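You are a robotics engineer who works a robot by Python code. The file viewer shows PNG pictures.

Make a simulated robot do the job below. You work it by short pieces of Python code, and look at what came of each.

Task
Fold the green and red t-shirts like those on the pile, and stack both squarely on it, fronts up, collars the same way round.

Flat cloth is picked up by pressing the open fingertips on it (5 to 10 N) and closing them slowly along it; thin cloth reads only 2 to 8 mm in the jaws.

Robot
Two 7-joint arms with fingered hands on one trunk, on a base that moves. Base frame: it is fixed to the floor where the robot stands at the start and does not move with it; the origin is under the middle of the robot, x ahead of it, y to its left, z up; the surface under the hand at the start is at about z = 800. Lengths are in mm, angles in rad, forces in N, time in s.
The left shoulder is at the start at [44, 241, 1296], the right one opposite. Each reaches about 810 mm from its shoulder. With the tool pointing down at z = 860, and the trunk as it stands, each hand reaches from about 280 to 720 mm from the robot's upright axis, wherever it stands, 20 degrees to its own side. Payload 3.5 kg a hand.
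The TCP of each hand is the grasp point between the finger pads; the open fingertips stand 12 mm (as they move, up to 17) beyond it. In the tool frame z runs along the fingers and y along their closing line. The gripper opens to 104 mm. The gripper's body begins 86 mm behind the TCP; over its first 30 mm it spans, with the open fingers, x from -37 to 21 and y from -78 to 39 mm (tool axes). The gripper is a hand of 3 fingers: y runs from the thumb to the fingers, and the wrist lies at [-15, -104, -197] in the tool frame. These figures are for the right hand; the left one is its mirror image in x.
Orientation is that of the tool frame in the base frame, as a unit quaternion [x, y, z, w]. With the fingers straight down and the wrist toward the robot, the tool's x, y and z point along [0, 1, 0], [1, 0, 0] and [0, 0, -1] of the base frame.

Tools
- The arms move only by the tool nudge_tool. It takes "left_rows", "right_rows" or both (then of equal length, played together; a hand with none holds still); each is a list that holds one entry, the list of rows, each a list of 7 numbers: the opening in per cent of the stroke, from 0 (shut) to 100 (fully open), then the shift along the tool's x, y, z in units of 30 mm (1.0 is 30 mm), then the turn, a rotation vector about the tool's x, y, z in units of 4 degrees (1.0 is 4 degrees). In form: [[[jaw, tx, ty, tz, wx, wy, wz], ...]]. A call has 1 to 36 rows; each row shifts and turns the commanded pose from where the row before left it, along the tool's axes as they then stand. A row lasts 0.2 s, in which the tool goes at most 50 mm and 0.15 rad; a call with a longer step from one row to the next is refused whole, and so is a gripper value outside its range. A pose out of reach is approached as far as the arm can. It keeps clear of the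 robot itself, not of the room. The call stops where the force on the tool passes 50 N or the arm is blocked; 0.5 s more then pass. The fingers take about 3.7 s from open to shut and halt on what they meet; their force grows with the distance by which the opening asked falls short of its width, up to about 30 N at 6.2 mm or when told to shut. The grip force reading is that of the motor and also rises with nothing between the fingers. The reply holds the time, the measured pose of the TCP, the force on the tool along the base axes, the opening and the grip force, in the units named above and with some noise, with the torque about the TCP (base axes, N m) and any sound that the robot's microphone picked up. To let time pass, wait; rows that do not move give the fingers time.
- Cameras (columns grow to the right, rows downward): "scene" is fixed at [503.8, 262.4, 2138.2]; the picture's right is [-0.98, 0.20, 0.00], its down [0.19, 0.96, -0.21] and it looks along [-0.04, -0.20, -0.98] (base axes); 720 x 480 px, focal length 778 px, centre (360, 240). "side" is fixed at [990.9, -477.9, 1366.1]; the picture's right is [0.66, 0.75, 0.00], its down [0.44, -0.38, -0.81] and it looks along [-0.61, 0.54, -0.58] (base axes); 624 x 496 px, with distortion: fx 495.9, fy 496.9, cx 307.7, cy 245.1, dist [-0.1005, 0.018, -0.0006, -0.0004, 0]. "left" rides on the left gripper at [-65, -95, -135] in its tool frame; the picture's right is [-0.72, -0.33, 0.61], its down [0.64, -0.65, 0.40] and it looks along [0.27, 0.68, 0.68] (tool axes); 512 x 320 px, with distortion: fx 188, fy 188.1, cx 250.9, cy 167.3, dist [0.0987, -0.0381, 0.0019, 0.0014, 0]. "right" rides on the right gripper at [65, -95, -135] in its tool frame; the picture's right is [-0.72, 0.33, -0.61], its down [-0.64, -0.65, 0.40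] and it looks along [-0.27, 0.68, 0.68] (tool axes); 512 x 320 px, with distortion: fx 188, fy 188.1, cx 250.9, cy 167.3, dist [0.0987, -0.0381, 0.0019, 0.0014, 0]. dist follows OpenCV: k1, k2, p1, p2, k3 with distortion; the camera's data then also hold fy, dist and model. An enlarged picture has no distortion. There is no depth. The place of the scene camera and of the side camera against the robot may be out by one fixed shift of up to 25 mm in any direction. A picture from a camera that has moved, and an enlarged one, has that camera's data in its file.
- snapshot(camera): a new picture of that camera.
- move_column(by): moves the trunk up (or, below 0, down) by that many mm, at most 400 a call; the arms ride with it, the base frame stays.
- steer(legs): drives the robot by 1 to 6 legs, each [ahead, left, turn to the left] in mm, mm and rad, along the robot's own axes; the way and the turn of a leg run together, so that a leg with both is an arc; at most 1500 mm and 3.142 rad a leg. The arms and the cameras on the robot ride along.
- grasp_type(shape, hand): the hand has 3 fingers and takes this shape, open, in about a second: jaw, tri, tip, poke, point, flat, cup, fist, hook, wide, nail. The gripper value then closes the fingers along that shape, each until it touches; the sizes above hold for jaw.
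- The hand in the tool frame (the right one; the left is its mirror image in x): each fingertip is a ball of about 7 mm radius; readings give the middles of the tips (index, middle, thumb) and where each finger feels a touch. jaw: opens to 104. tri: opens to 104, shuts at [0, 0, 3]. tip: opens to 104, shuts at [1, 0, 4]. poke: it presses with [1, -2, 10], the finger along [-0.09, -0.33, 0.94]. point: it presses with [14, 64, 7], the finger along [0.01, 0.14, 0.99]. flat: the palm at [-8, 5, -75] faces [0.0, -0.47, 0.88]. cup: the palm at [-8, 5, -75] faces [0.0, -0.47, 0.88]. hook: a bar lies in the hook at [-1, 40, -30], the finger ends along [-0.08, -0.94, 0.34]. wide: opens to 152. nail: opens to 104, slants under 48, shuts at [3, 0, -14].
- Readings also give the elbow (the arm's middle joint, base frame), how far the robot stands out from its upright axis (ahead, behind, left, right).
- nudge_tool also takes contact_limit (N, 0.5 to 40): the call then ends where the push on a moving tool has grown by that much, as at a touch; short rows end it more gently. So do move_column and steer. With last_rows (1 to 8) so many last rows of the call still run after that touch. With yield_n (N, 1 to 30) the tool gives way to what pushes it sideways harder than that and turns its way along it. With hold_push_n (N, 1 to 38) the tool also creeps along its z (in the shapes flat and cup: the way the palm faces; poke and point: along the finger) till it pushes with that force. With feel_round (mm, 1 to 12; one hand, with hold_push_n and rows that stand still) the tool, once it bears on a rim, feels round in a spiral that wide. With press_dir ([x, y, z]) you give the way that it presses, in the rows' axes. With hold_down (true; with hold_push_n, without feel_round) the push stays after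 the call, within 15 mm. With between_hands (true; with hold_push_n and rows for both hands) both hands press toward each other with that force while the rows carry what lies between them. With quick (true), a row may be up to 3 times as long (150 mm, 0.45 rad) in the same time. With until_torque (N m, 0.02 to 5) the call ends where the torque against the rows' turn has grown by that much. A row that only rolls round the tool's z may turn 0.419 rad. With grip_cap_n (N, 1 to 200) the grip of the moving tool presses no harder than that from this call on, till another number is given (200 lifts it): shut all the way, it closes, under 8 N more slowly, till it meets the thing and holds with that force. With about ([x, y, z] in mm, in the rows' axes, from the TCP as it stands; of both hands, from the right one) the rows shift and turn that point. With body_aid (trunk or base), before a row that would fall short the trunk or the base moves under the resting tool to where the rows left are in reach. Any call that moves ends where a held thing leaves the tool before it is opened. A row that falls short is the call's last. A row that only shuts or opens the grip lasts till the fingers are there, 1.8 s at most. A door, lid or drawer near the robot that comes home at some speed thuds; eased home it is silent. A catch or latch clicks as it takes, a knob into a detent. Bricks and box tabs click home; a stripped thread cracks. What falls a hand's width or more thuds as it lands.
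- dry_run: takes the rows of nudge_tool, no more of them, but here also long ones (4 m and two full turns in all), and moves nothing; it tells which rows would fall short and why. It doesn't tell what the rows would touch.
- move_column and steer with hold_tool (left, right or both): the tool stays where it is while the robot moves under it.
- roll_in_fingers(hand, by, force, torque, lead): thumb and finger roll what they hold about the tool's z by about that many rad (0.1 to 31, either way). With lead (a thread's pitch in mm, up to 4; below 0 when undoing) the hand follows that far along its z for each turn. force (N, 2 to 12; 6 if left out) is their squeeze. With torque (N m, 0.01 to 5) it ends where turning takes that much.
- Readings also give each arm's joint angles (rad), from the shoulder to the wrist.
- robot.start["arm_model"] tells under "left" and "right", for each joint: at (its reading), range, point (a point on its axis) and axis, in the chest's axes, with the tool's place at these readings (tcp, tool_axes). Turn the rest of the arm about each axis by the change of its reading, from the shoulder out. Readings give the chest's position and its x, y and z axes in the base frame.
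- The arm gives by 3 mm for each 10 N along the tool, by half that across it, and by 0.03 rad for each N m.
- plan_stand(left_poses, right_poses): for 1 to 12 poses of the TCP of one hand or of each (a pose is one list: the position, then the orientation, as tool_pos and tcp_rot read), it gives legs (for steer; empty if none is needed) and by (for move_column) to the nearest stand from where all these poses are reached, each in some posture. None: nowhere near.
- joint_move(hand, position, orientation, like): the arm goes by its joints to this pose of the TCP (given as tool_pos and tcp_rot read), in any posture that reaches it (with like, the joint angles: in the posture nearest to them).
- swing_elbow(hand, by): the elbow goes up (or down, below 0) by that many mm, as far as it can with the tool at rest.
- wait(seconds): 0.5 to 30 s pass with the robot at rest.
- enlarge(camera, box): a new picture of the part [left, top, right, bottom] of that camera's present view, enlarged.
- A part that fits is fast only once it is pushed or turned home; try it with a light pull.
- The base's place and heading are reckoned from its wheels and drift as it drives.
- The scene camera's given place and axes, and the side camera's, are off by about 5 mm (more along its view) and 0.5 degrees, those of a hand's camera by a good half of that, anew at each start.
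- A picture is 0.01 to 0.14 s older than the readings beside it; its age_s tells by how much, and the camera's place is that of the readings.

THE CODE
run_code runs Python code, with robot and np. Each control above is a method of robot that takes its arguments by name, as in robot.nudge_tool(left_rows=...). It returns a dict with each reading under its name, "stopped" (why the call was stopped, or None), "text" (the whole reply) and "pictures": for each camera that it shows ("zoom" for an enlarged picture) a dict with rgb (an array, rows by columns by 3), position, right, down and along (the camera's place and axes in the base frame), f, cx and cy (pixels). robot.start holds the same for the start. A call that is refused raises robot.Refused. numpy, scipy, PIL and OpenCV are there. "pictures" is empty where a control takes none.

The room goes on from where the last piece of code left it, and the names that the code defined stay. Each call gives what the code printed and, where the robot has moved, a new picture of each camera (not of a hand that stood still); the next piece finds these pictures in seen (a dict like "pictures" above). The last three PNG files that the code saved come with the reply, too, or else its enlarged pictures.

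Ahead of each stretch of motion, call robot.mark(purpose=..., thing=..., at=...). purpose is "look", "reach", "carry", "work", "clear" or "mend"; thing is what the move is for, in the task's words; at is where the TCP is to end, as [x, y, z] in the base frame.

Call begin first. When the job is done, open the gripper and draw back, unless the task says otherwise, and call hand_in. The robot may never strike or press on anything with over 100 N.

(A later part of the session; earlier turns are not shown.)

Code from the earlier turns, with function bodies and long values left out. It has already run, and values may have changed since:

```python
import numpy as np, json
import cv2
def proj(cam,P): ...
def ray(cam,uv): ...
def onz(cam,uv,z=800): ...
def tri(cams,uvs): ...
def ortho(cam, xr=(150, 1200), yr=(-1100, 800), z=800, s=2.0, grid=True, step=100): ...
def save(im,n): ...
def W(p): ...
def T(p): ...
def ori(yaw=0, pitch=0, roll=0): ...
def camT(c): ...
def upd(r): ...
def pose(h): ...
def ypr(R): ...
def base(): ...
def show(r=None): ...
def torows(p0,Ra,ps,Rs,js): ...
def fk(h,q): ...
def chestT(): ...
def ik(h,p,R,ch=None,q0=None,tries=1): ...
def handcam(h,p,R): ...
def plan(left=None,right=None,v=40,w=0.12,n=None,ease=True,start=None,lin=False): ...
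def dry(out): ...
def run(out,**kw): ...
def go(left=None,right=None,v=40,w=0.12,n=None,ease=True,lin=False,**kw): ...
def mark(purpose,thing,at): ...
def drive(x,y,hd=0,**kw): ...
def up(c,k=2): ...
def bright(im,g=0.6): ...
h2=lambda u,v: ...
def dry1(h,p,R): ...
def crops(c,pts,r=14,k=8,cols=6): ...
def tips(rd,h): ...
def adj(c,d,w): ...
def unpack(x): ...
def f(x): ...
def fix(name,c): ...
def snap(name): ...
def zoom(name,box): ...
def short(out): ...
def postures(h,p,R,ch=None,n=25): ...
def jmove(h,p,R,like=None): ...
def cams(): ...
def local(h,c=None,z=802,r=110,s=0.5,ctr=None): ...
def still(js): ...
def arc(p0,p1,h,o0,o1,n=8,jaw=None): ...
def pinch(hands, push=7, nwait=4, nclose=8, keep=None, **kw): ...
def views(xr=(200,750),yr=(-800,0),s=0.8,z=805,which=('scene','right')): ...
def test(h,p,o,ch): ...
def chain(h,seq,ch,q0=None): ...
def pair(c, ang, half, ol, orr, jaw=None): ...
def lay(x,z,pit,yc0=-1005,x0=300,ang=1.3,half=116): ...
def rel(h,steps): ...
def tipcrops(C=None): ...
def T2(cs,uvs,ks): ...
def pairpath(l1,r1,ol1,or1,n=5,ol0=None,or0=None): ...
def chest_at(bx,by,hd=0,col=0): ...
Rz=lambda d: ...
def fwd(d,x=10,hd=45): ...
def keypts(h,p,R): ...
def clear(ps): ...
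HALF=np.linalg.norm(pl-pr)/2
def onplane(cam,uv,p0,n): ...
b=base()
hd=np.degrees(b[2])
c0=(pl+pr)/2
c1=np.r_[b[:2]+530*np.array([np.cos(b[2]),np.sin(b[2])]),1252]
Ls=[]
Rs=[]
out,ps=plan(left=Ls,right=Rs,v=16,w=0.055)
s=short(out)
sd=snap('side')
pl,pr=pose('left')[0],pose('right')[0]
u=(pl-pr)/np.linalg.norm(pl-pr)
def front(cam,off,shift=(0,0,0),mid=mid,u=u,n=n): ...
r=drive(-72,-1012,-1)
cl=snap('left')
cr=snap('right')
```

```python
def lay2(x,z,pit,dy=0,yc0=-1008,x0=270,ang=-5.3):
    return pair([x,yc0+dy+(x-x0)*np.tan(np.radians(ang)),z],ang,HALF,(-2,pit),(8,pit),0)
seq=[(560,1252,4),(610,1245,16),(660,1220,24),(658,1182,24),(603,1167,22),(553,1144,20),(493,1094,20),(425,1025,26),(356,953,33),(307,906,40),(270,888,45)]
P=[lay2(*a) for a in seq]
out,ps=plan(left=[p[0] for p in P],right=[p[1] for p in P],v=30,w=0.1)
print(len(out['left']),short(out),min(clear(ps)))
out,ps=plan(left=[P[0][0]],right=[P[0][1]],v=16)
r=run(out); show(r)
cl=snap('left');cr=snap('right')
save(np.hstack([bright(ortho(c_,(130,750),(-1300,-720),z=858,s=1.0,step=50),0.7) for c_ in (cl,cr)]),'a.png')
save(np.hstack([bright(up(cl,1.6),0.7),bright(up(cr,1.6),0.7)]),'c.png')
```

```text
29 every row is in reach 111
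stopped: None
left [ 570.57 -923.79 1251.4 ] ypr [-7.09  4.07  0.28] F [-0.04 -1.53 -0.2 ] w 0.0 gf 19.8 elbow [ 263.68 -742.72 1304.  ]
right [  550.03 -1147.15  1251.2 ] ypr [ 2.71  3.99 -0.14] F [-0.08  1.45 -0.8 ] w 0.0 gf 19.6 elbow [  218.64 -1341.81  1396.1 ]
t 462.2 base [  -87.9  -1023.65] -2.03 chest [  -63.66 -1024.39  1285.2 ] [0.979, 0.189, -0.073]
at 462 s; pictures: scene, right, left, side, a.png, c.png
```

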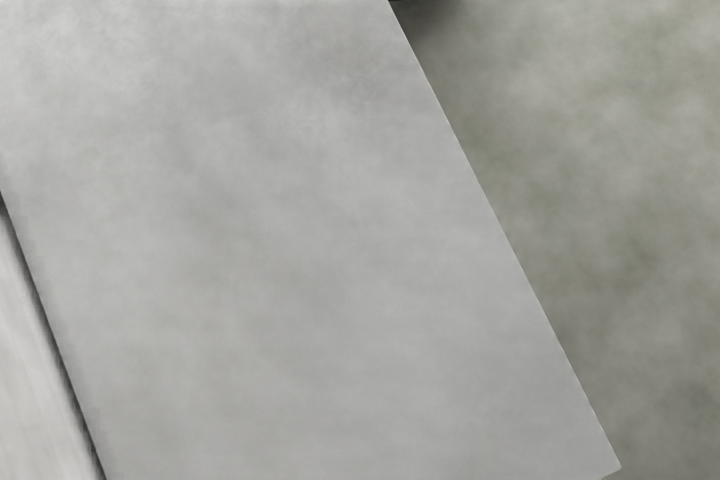

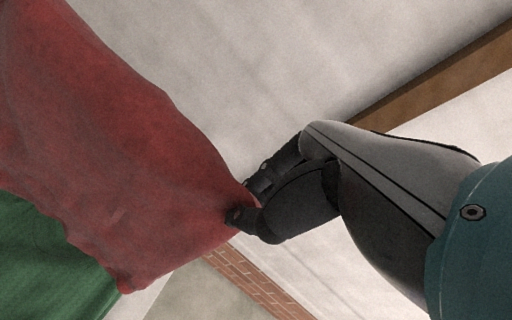

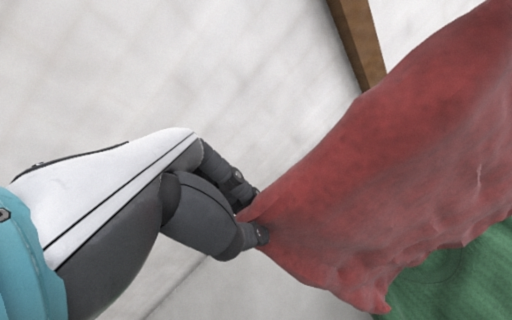

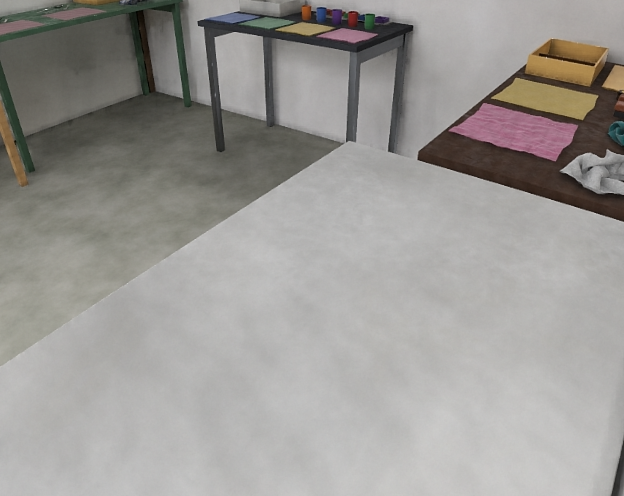

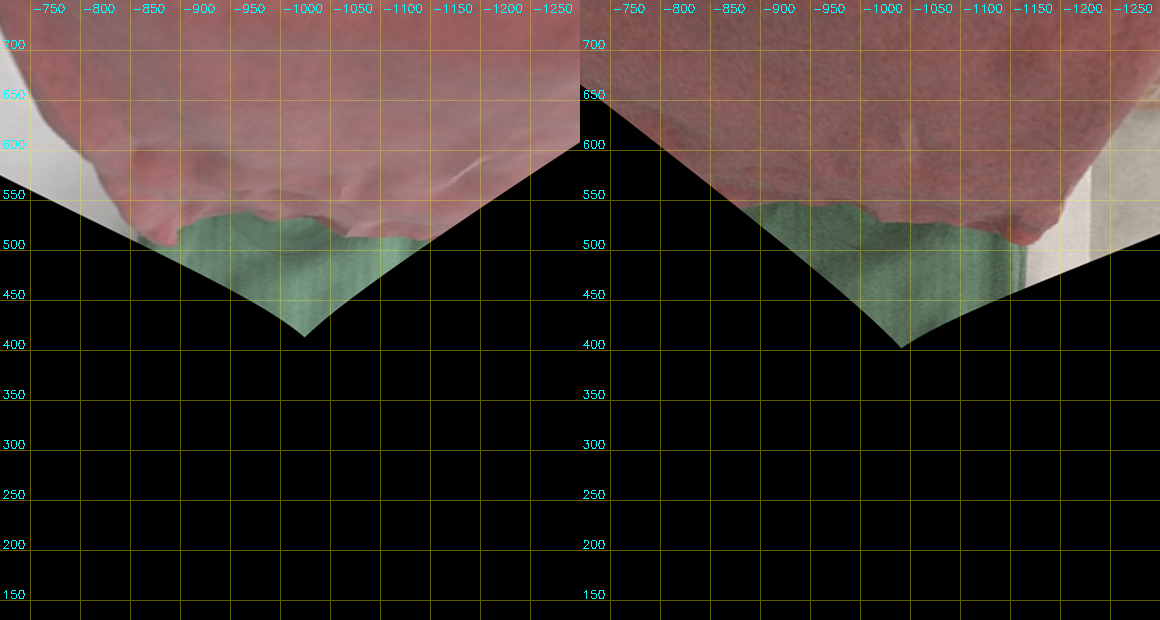

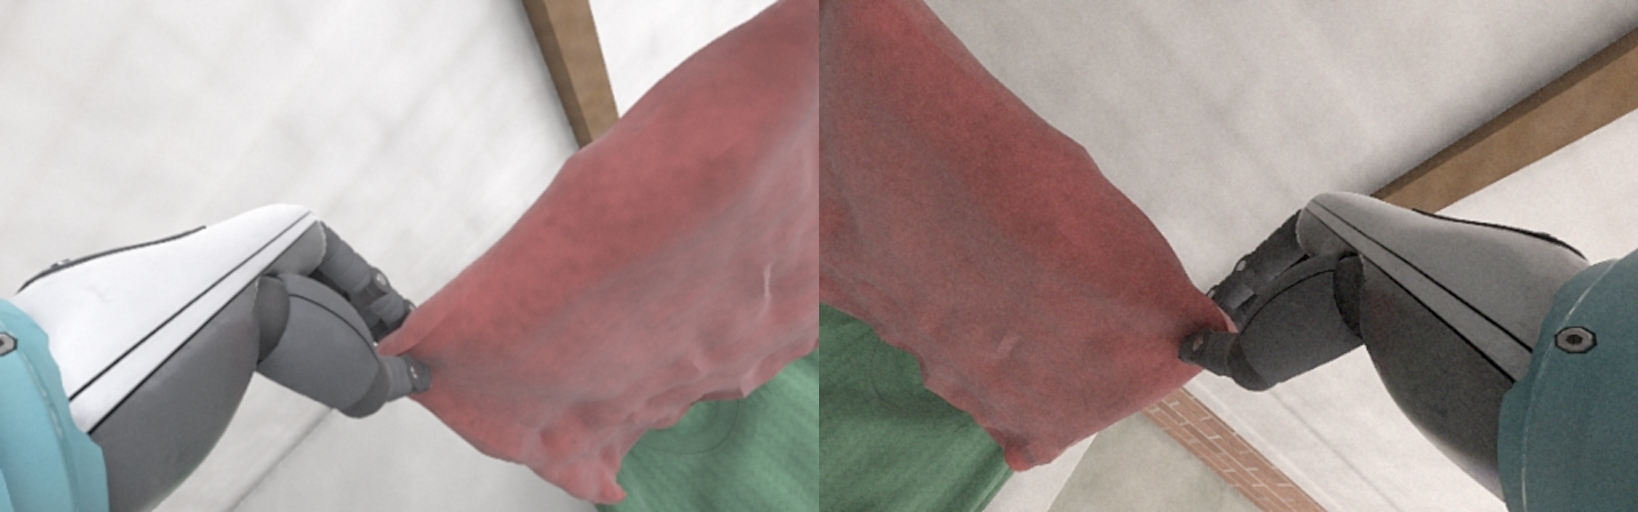

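```python
def lay2(x,z,pit,dy=0,yc0=-1009,x0=270,ang=-4.4):
    return pair([x,yc0+dy+(x-x0)*np.tan(np.radians(ang)),z],ang,HALF,(-2,pit),(8,pit),0)
mark('carry','folded red t-shirt onto the pile',[280,-898,888])
seq=[(612,1245,16),(658,1218,23),(655,1180,24),(603,1164,22),(553,1140,20),(493,1090,20)]
P=[lay2(*a) for a in seq]
out,ps=plan(left=[p[0] for p in P],right=[p[1] for p in P],v=16,w=0.07)
s=short(out);print(len(out['left']),s,min(clear(ps)))
if 'fall short' not in s:
    r=run(out); show(r)
    cl=snap('left');cr=snap('right')
    save(np.hstack([bright(ortho(c_,(130,750),(-1300,-720),z=862,s=1.0,step=50),0.7) for c_ in (cl,cr)]),'a.png')
    save(np.hstack([bright(up(cl,1.6),0.7),bright(up(cr,1.6),0.7)]),'c.png')
```

```text
23 every row is in reach 112
stopped: None
left [ 501.36 -916.43 1090.1 ] ypr [-6.34 19.96 -0.42] F [ 0.97 -1.15  0.1 ] w 0.0 gf 20.0 elbow [ 204.11 -649.03 1163.  ]
right [  484.65 -1136.98  1090.5 ] ypr [ 3.69 20.1   0.03] F [-0.44  0.31  0.3 ] w 0.0 gf 20.2 elbow [  212.66 -1408.15  1321.  ]
t 467.5 base [  -87.9  -1023.65] -2.03 chest [  -64.26 -1024.35  1288.9 ] [0.979, 0.189, -0.071]
at 468 s; pictures: scene, right, left, side, a.png, c.png
```

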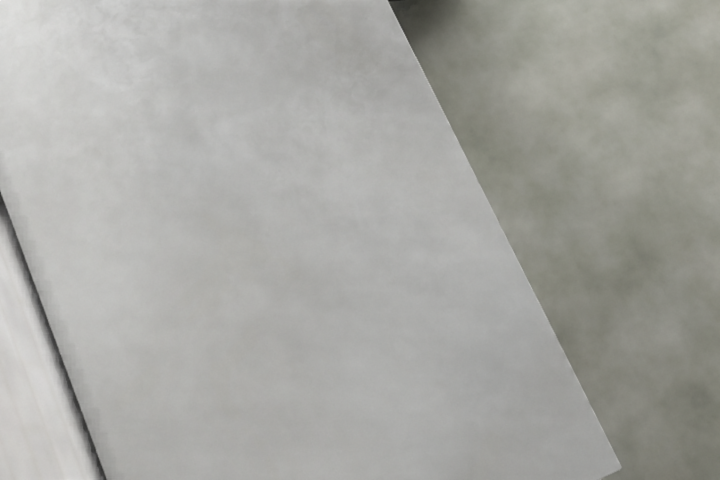

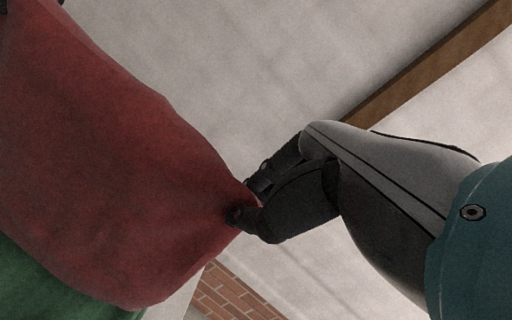

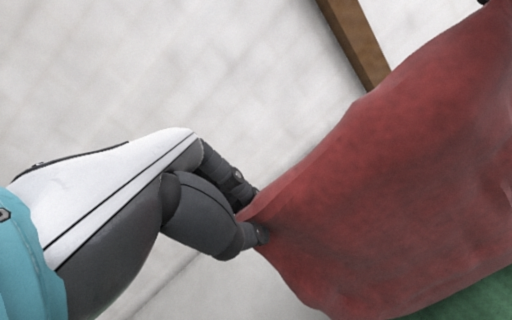

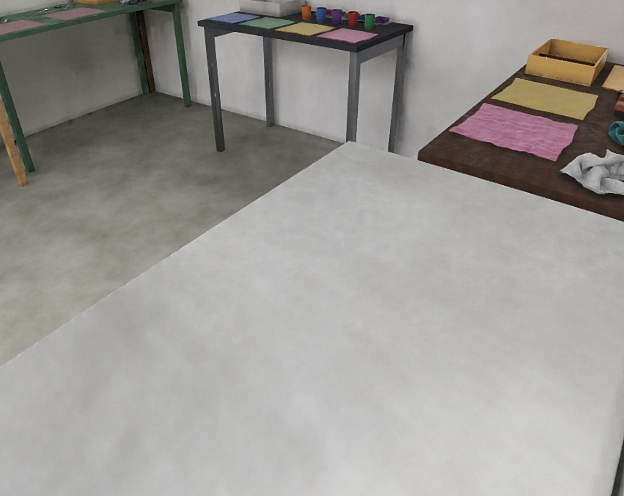

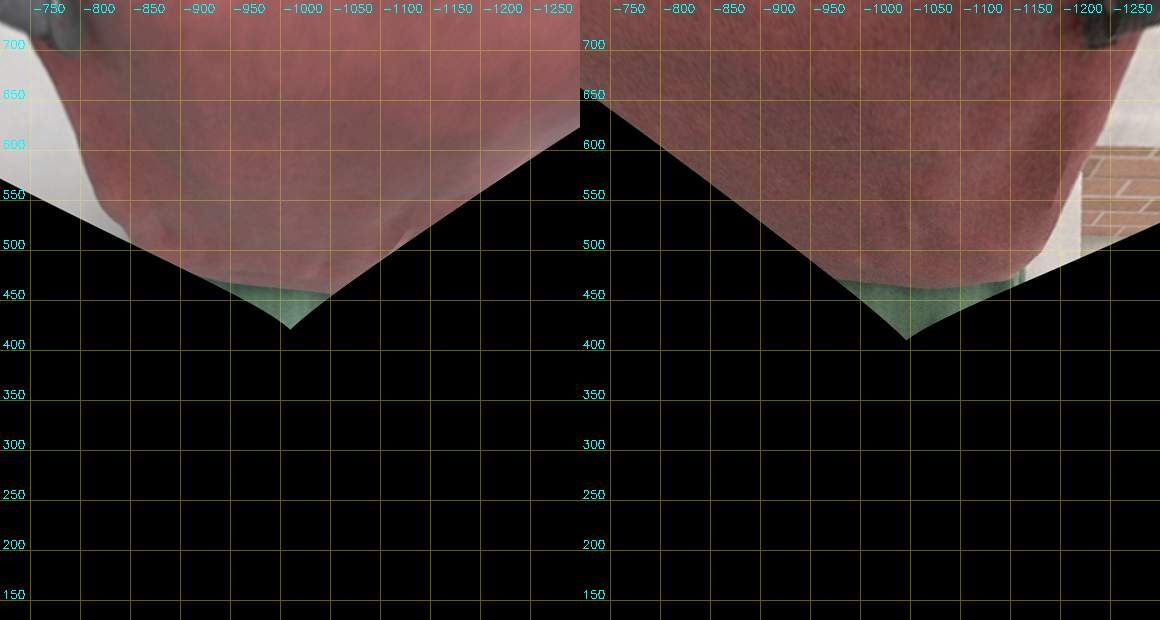

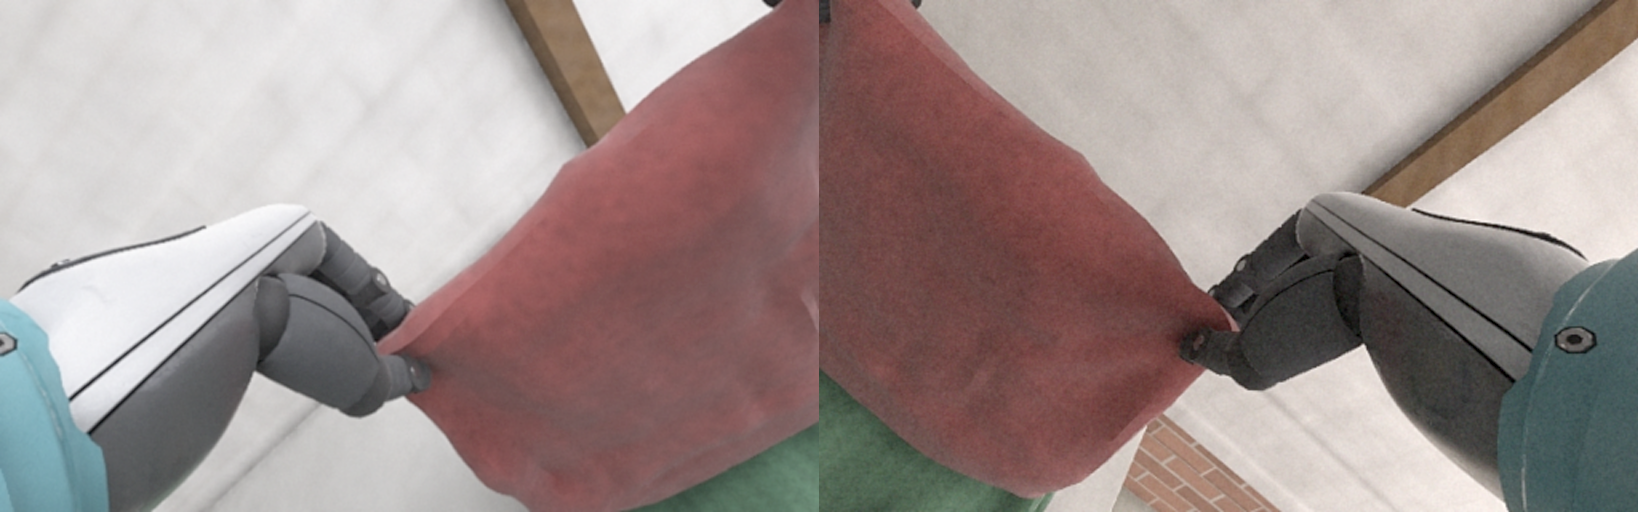

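```python
seq=[(430,1030,26),(360,958,33),(310,914,39)]
P=[lay2(*a) for a in seq]
out,ps=plan(left=[p[0] for p in P],right=[p[1] for p in P],v=16,w=0.07)
s=short(out);print(len(out['left']),s,min(clear(ps)))
if 'fall short' not in s:
    r=run(out); show(r)
    cl=snap('left');cr=snap('right')
    save(np.hstack([bright(ortho(c_,(130,750),(-1300,-720),z=866,s=1.0,step=50),0.7) for c_ in (cl,cr)]),'a.png')
    save(np.hstack([bright(up(cl,1.6),0.7),bright(up(cr,1.6),0.7)]),'c.png')
```

```text
18 every row is in reach 117
stopped: None
left [ 317.88 -899.6   914.6 ] ypr [-6.71 39.06  0.21] F [ 1.86 -2.17  1.3 ] w 0.0 gf 20.5 elbow [  50.   -596.26 1064.  ]
right [  301.06 -1121.97   914.6 ] ypr [ 3.46 38.81  0.01] F [-1.21  0.07  1.7 ] w 0.0 gf 19.8 elbow [  156.96 -1400.51  1112.  ]
t 472.1 base [  -87.9  -1023.65] -2.03 chest [  -64.07 -1024.39  1286.  ] [0.979, 0.189, -0.072]
at 472 s; pictures: scene, right, left, side, a.png, c.png
```

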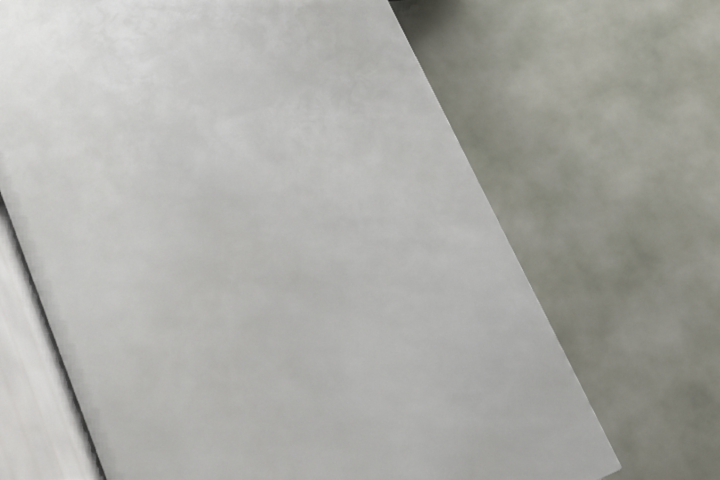

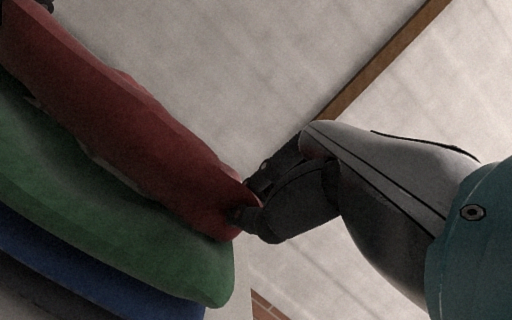

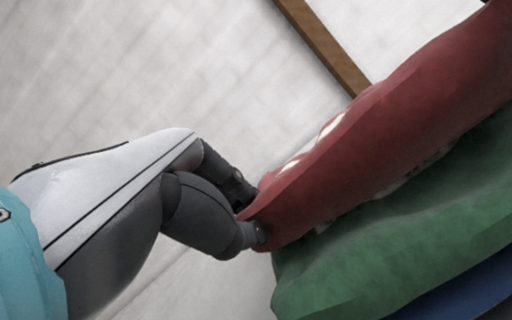

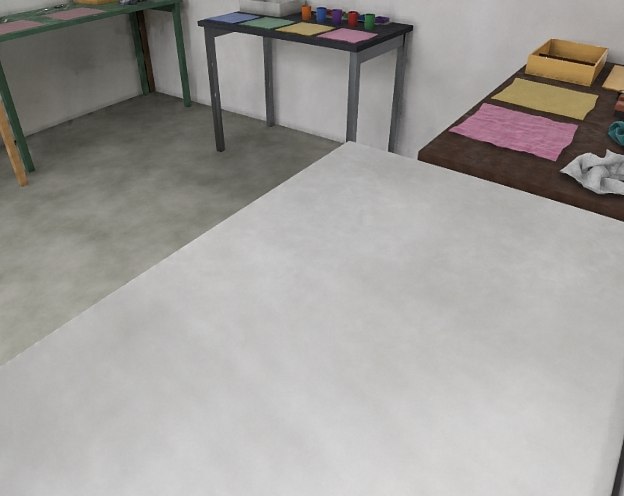

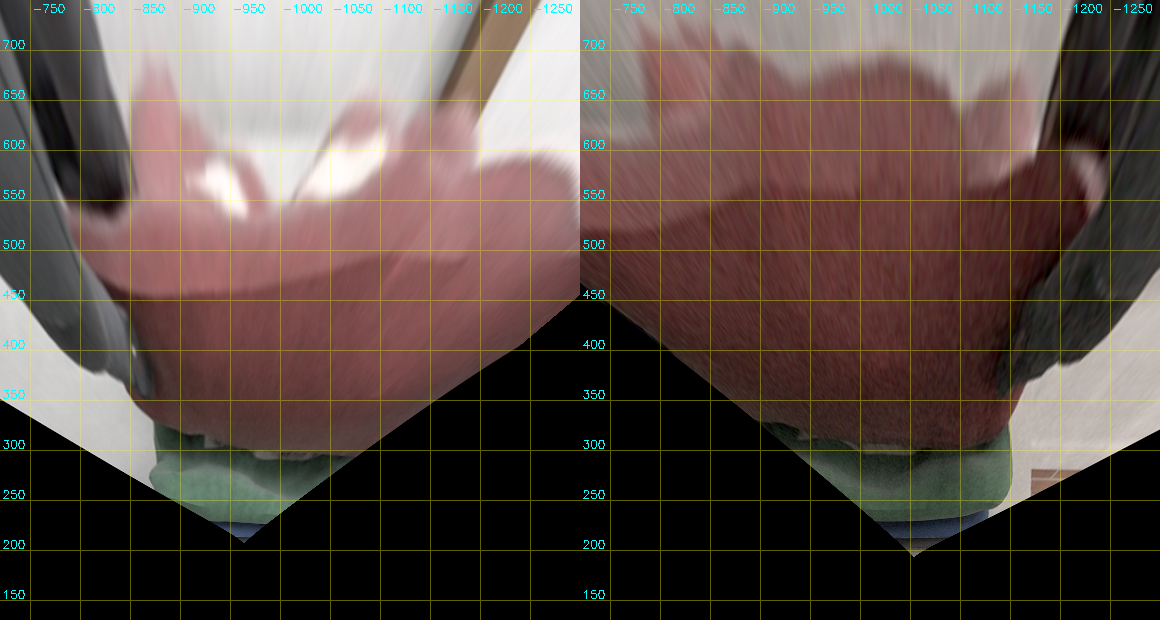

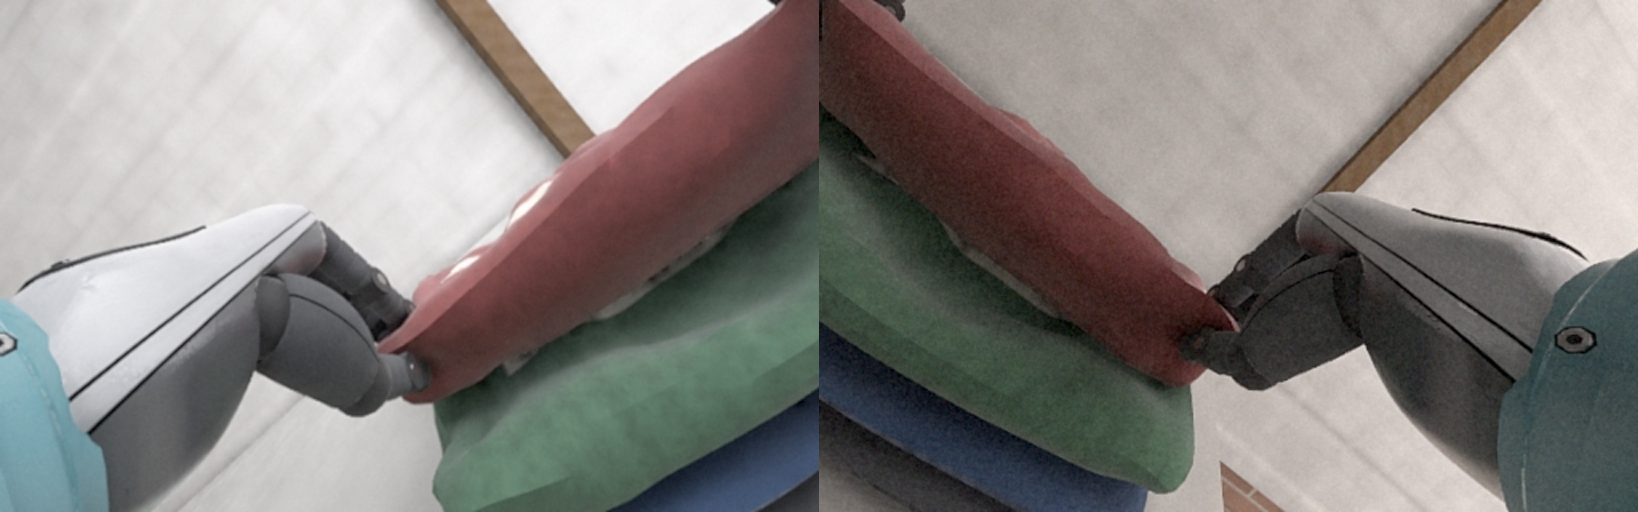

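```python
print(cl['position'],cr['position'])
ims=[]
for zz in (845,855,865):
    ims.append(np.hstack([bright(ortho(c_,(200,380),(-1180,-840),z=zz,s=0.6,step=50),0.55) for c_ in (cl,cr)]))
save(np.vstack(ims),'a.png')
zl=zoom('left',[256,120,512,320]);zr=zoom('right',[0,70,256,320])
save(np.hstack([bright(up(zl,1.5),0.55),bright(up(zr,1.5),0.55)]),'b.png')
```

```text
[ 154.03 -945.75  958.9 ] [  138.36 -1067.32   959.9 ]
at 476 s; pictures: a.png, b.png
```

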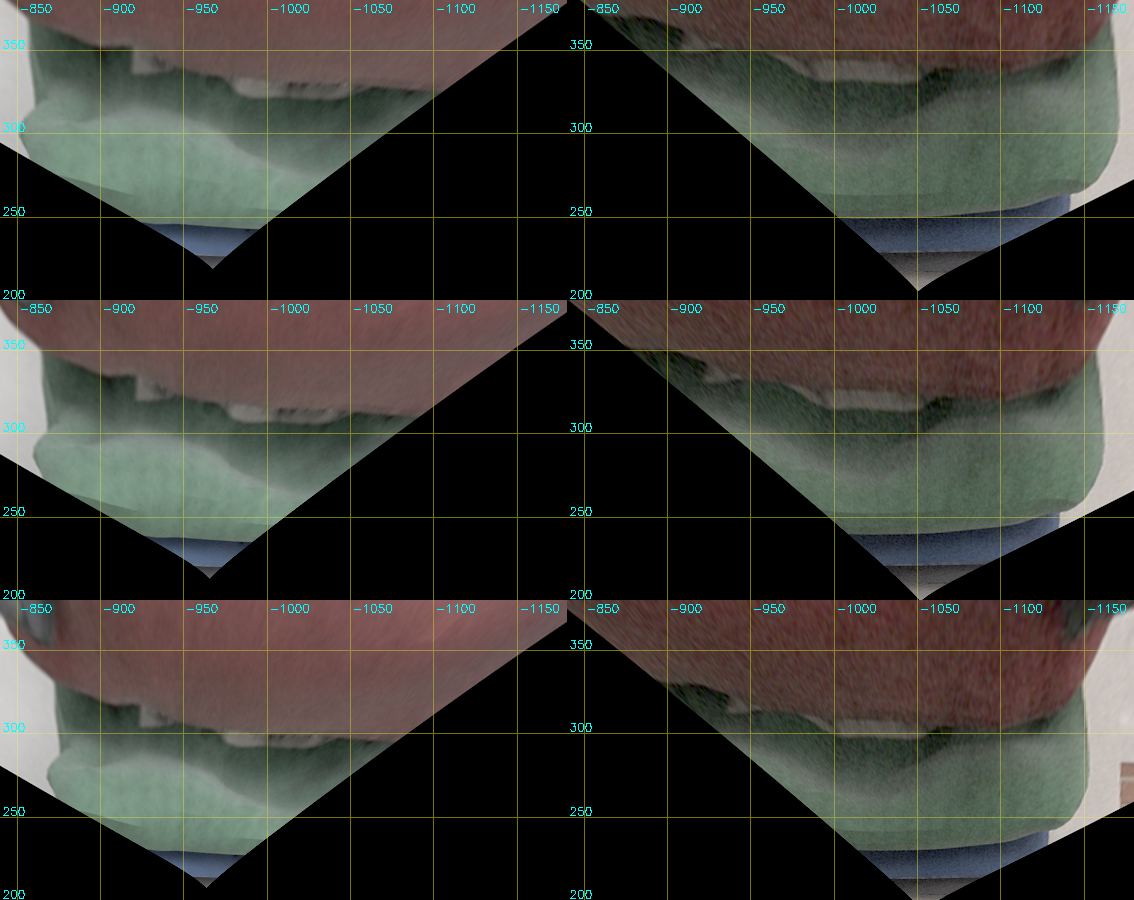

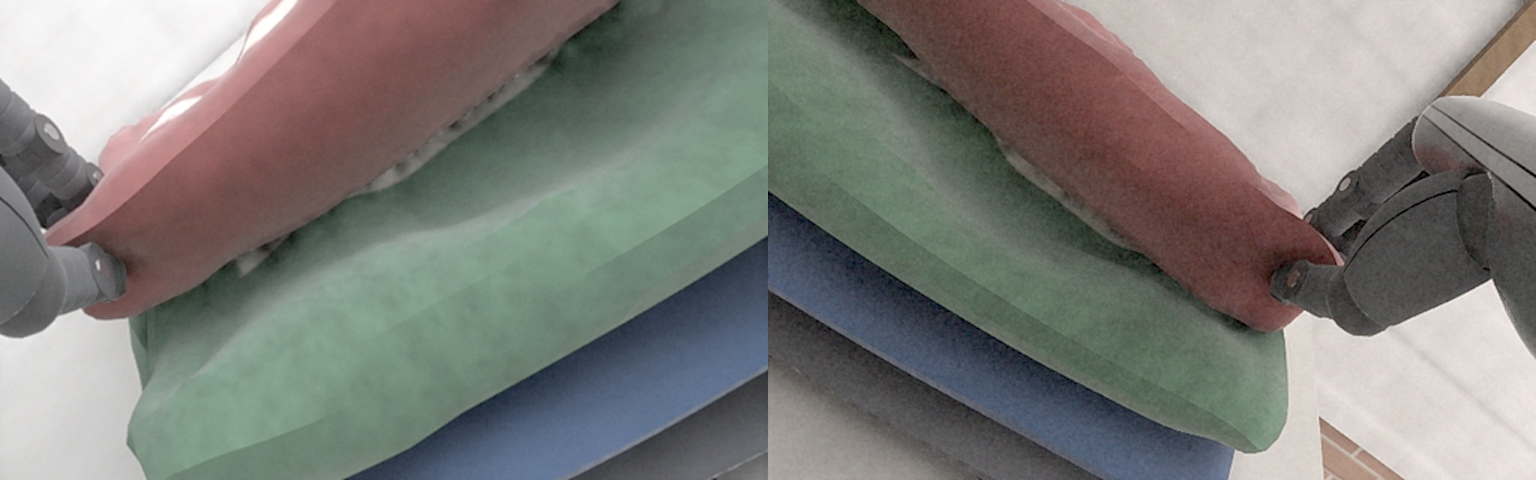

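```python
seq=[(288,899,42),(270,890,45)]
P=[lay2(*a) for a in seq]
out,ps=plan(left=[p[0] for p in P],right=[p[1] for p in P],v=10,w=0.05)
s=short(out);print(len(out['left']),s,min(clear(ps)))
if 'fall short' not in s:
    r=run(out); show(r)
    cl=snap('left');cr=snap('right')
    save(np.hstack([bright(up(cl,1.6),0.6),bright(up(cr,1.6),0.6)]),'c.png')
```

```text
7 every row is in reach 121
stopped: None
left [ 278.99 -897.86  889.9 ] ypr [-6.2  44.95 -0.32] F [ 2.37 -2.19  2.1 ] w 0.0 gf 19.6 elbow [  22.43 -600.19 1051.  ]
right [  261.7  -1120.02   889.3 ] ypr [ 3.65 45.34  0.22] F [-0.75 -0.14  2.3 ] w 0.0 gf 19.6 elbow [  102.4  -1401.33  1062.  ]
t 480.6 base [  -87.9  -1023.65] -2.03 chest [  -63.66 -1024.39  1285.8 ] [0.979, 0.189, -0.073]
at 481 s; pictures: scene, right, left, side, c.png
```

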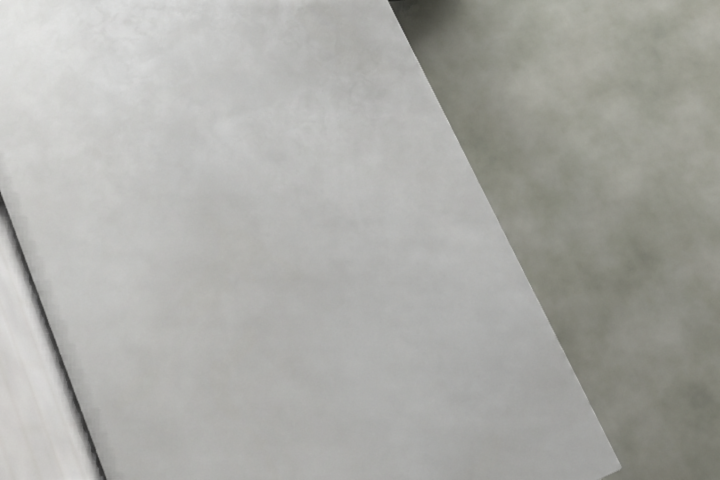

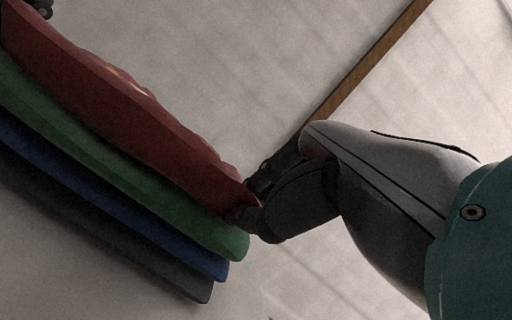

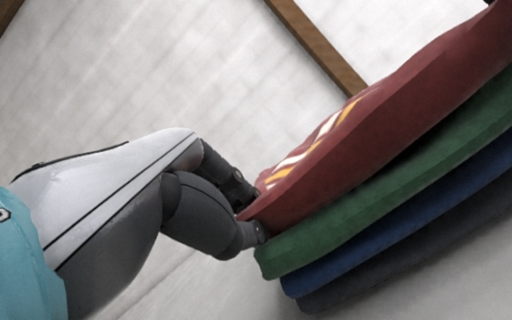

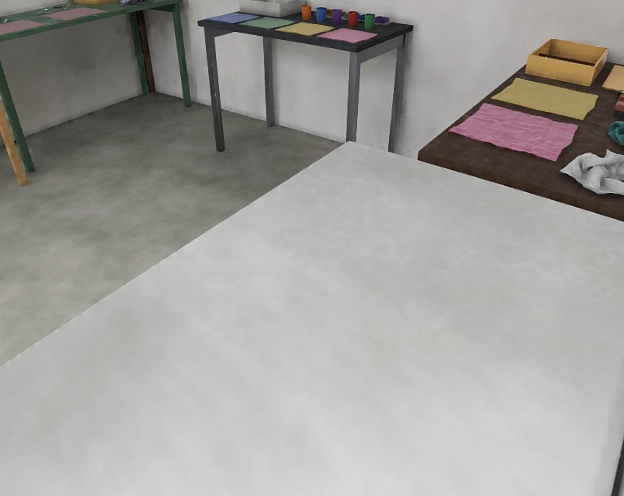

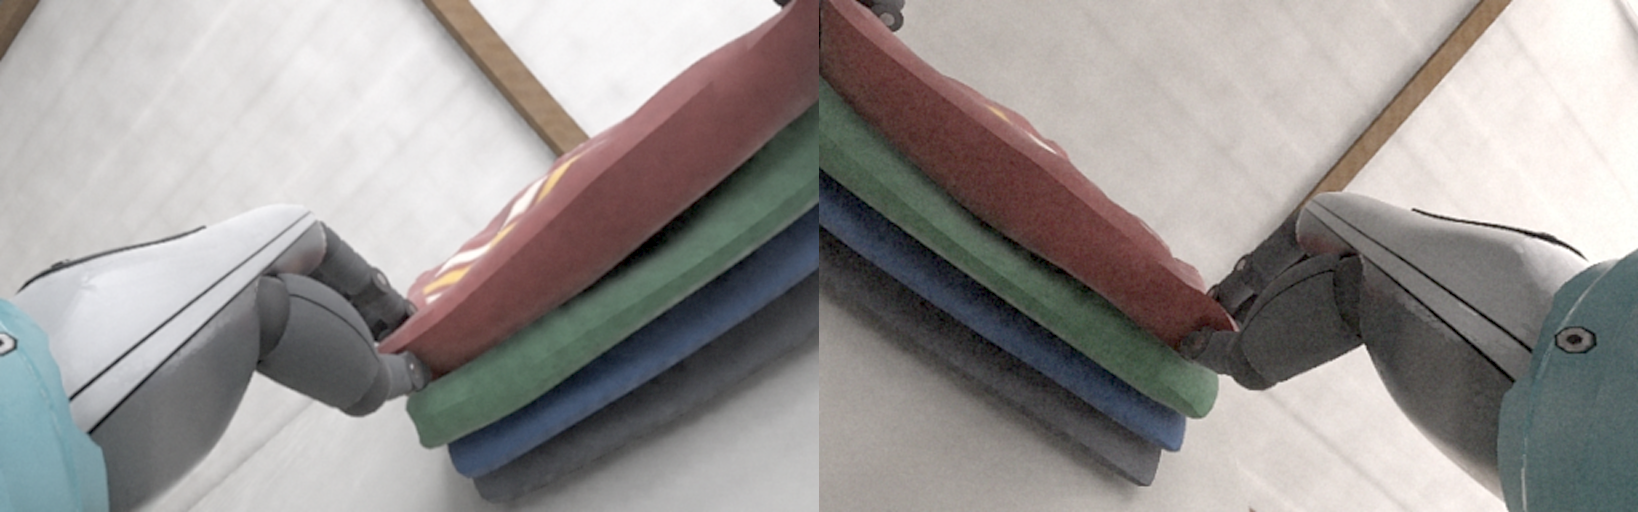

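```python
def face(cam,X):
    ys=np.arange(-830,-1190,-0.6);zs=np.arange(940,785,-0.6);Z,Y=np.meshgrid(zs,ys,indexing='ij')
    uv=proj(cam,np.stack([np.full_like(Y,X),Y,Z],-1)).astype(np.float32)
    im=bright(cv2.remap(np.ascontiguousarray(cam['rgb']),uv[...,0],uv[...,1],cv2.INTER_CUBIC),0.55);ov=im.copy()
    for y in range(-850,-1190,-50): cv2.line(ov,(int((-830-y)/.6),0),(int((-830-y)/.6),400),(255,255,0),1)
    for z in range(800,940,25): cv2.line(ov,(0,int((940-z)/.6)),(700,int((940-z)/.6)),(255,255,0),1)
    im=cv2.addWeighted(im,.75,ov,.25,0)
    for y in range(-850,-1190,-50): cv2.putText(im,str(y),(int((-830-y)/.6)+2,12),0,.38,(0,255,255),1)
    for z in range(800,940,25): cv2.putText(im,str(z),(2,int((940-z)/.6)-2),0,.38,(0,255,255),1)
    return im
save(np.vstack([np.hstack([face(cl,X),face(cr,X)]) for X in (248,258)]),'a.png');print(cl['position'],cr['position'])
```

```text
[ 111.47 -944.3   917.6 ] [   94.37 -1066.77   916.4 ]
at 481 s; pictures: a.png
```

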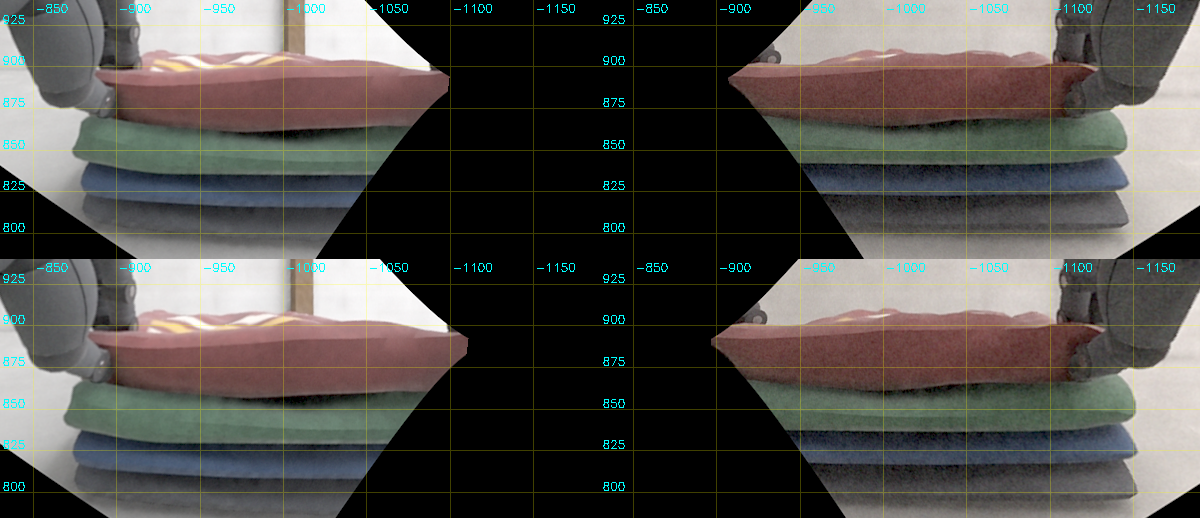

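```python
mark('clear','folded red t-shirt',[225,-893,905])
out,_=plan(left=rel('left',[([0,0,0],7,16),([0,0,1],15,34)]),right=rel('right',[([0,0,0],7,16),([0,0,1],15,34)]),n=8,ease=False)
r=run(out); show(r)
save(np.hstack([bright(up(snap('left'),1.6),0.6),bright(up(snap('right'),1.6),0.6)]),'c.png')
out,ps=plan(left=rel('left',[([-25,6,1],0,36),([-55,14,5],0,38)]),right=rel('right',[([-25,-6,1],0,36),([-50,-14,5],0,38)]),v=12)
print(short(out))
```

```text
stopped: None
left [ 289.85 -898.82  901.9 ] ypr [-6.13 45.05 -0.27] F [ 1.36 -1.23  1.7 ] w 36.0 gf 0.0 elbow [  27.97 -598.39 1054.  ]
right [  272.33 -1118.87   901.7 ] ypr [ 3.65 45.34  0.22] F [-2.1  -0.65  1.6 ] w 36.1 gf 0.1 elbow [  107.8  -1404.62  1068.  ]
t 482.6 base [  -87.9  -1023.65] -2.03 chest [  -63.85 -1024.34  1285.9 ] [0.979, 0.189, -0.072]
every row is in reach
at 483 s; pictures: scene, right, left, side, c.png
```

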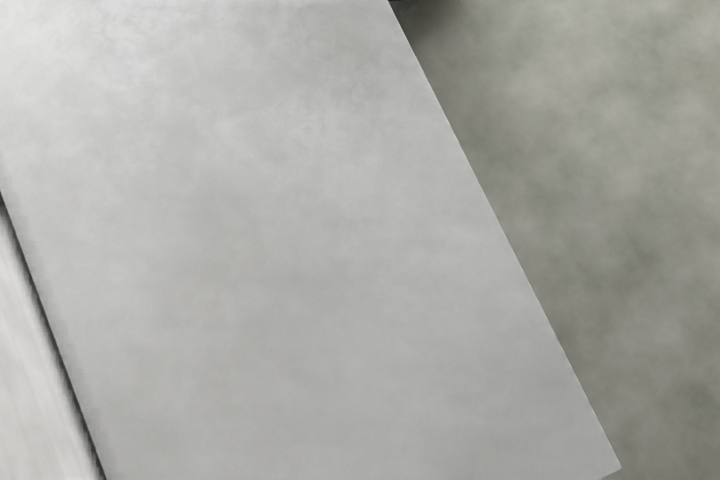

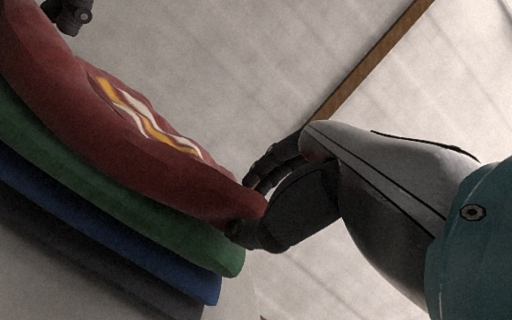

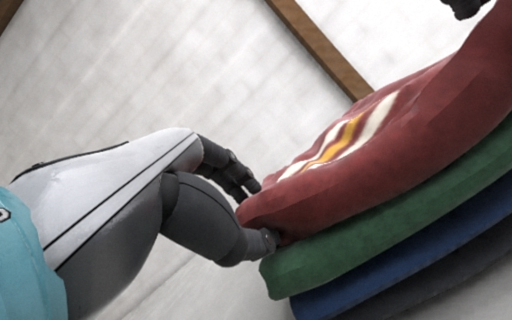

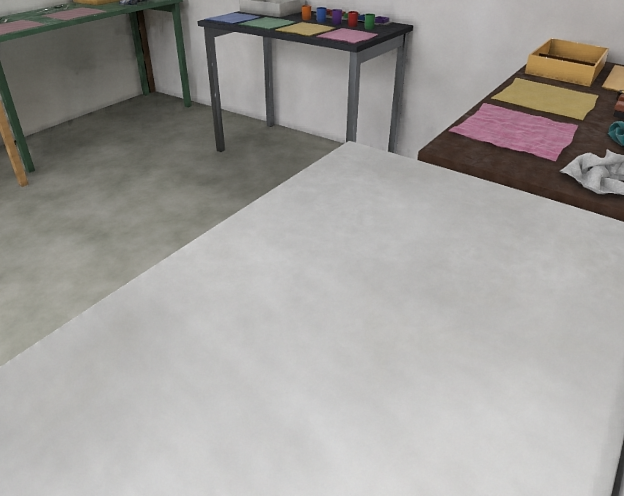

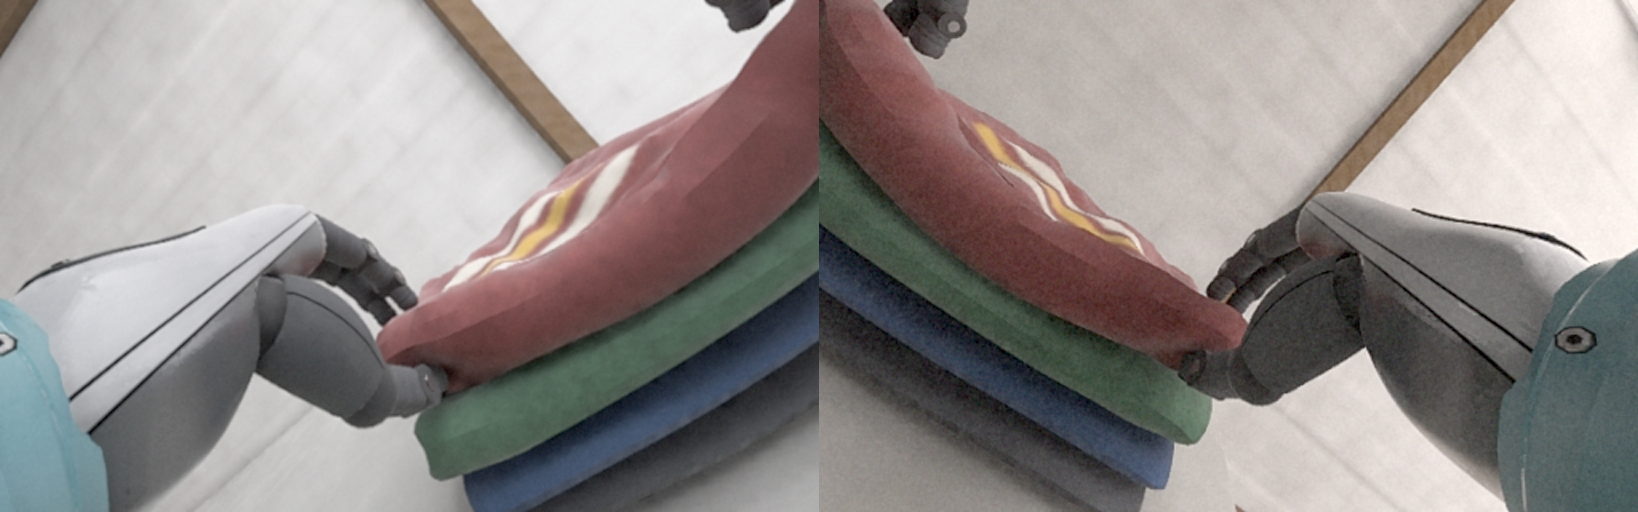

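```python
out,ps=plan(left=rel('left',[([-25,6,1],0,38),([-55,14,5],0,42)]),right=rel('right',[([-25,-6,1],0,38),([-50,-14,5],0,42)]),v=12)
r=run(out); show(r)
cl=snap('left');cr=snap('right')
save(np.hstack([bright(up(cl,1.6),0.6),bright(up(cr,1.6),0.6)]),'c.png')
save(np.hstack([face(cl,250),face(cr,250)]),'a.png')
L=[([243,-872,945],ori(-5,38),46),([305,-850,1005],ori(-4,20),55),([385,-815,1085],ori(-5,-5),60)]
Rr=[([232,-1146,945],ori(4,38),46),([300,-1170,1005],ori(4,20),55),([385,-1205,1085],ori(5,-5),60)]
out,ps=plan(left=L,right=Rr,v=25)
print(len(out['left']),short(out))
```

```text
stopped: None
left [ 234.6  -885.63  906.5 ] ypr [-6.2  44.95 -0.32] F [ 1.36 -1.23  1.6 ] w 43.2 gf 0.0 elbow [  -1.21 -582.46 1061.  ]
right [  222.23 -1133.33   906.2 ] ypr [ 3.65 45.34  0.22] F [-2.09 -1.06  1.6 ] w 44.0 gf 0.0 elbow [   64.28 -1424.4   1054.  ]
t 484.6 base [  -88.   -1023.62] -2.03 chest [  -64.07 -1024.39  1285.3 ] [0.979, 0.189, -0.073]
13 left hand would fall short: row 5, 6, 7, 8, 9, 10, 11, 12, 13 (row 5: joint 4 at its end (1 is at the shoulder); short by 20.0 mm and 0.07 rad; another posture of the arm reaches the last pose; with body_aid the robot looks for a  | right hand would fall short: row 3, 4 (row 3: the arm would meet the robot's body; short by 11.0 mm and 0.035 rad; another posture of the arm reaches the last pose; with body_aid the robot looks for a place from which the rows are
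at 485 s; pictures: scene, right, left, side, c.png, a.png
```

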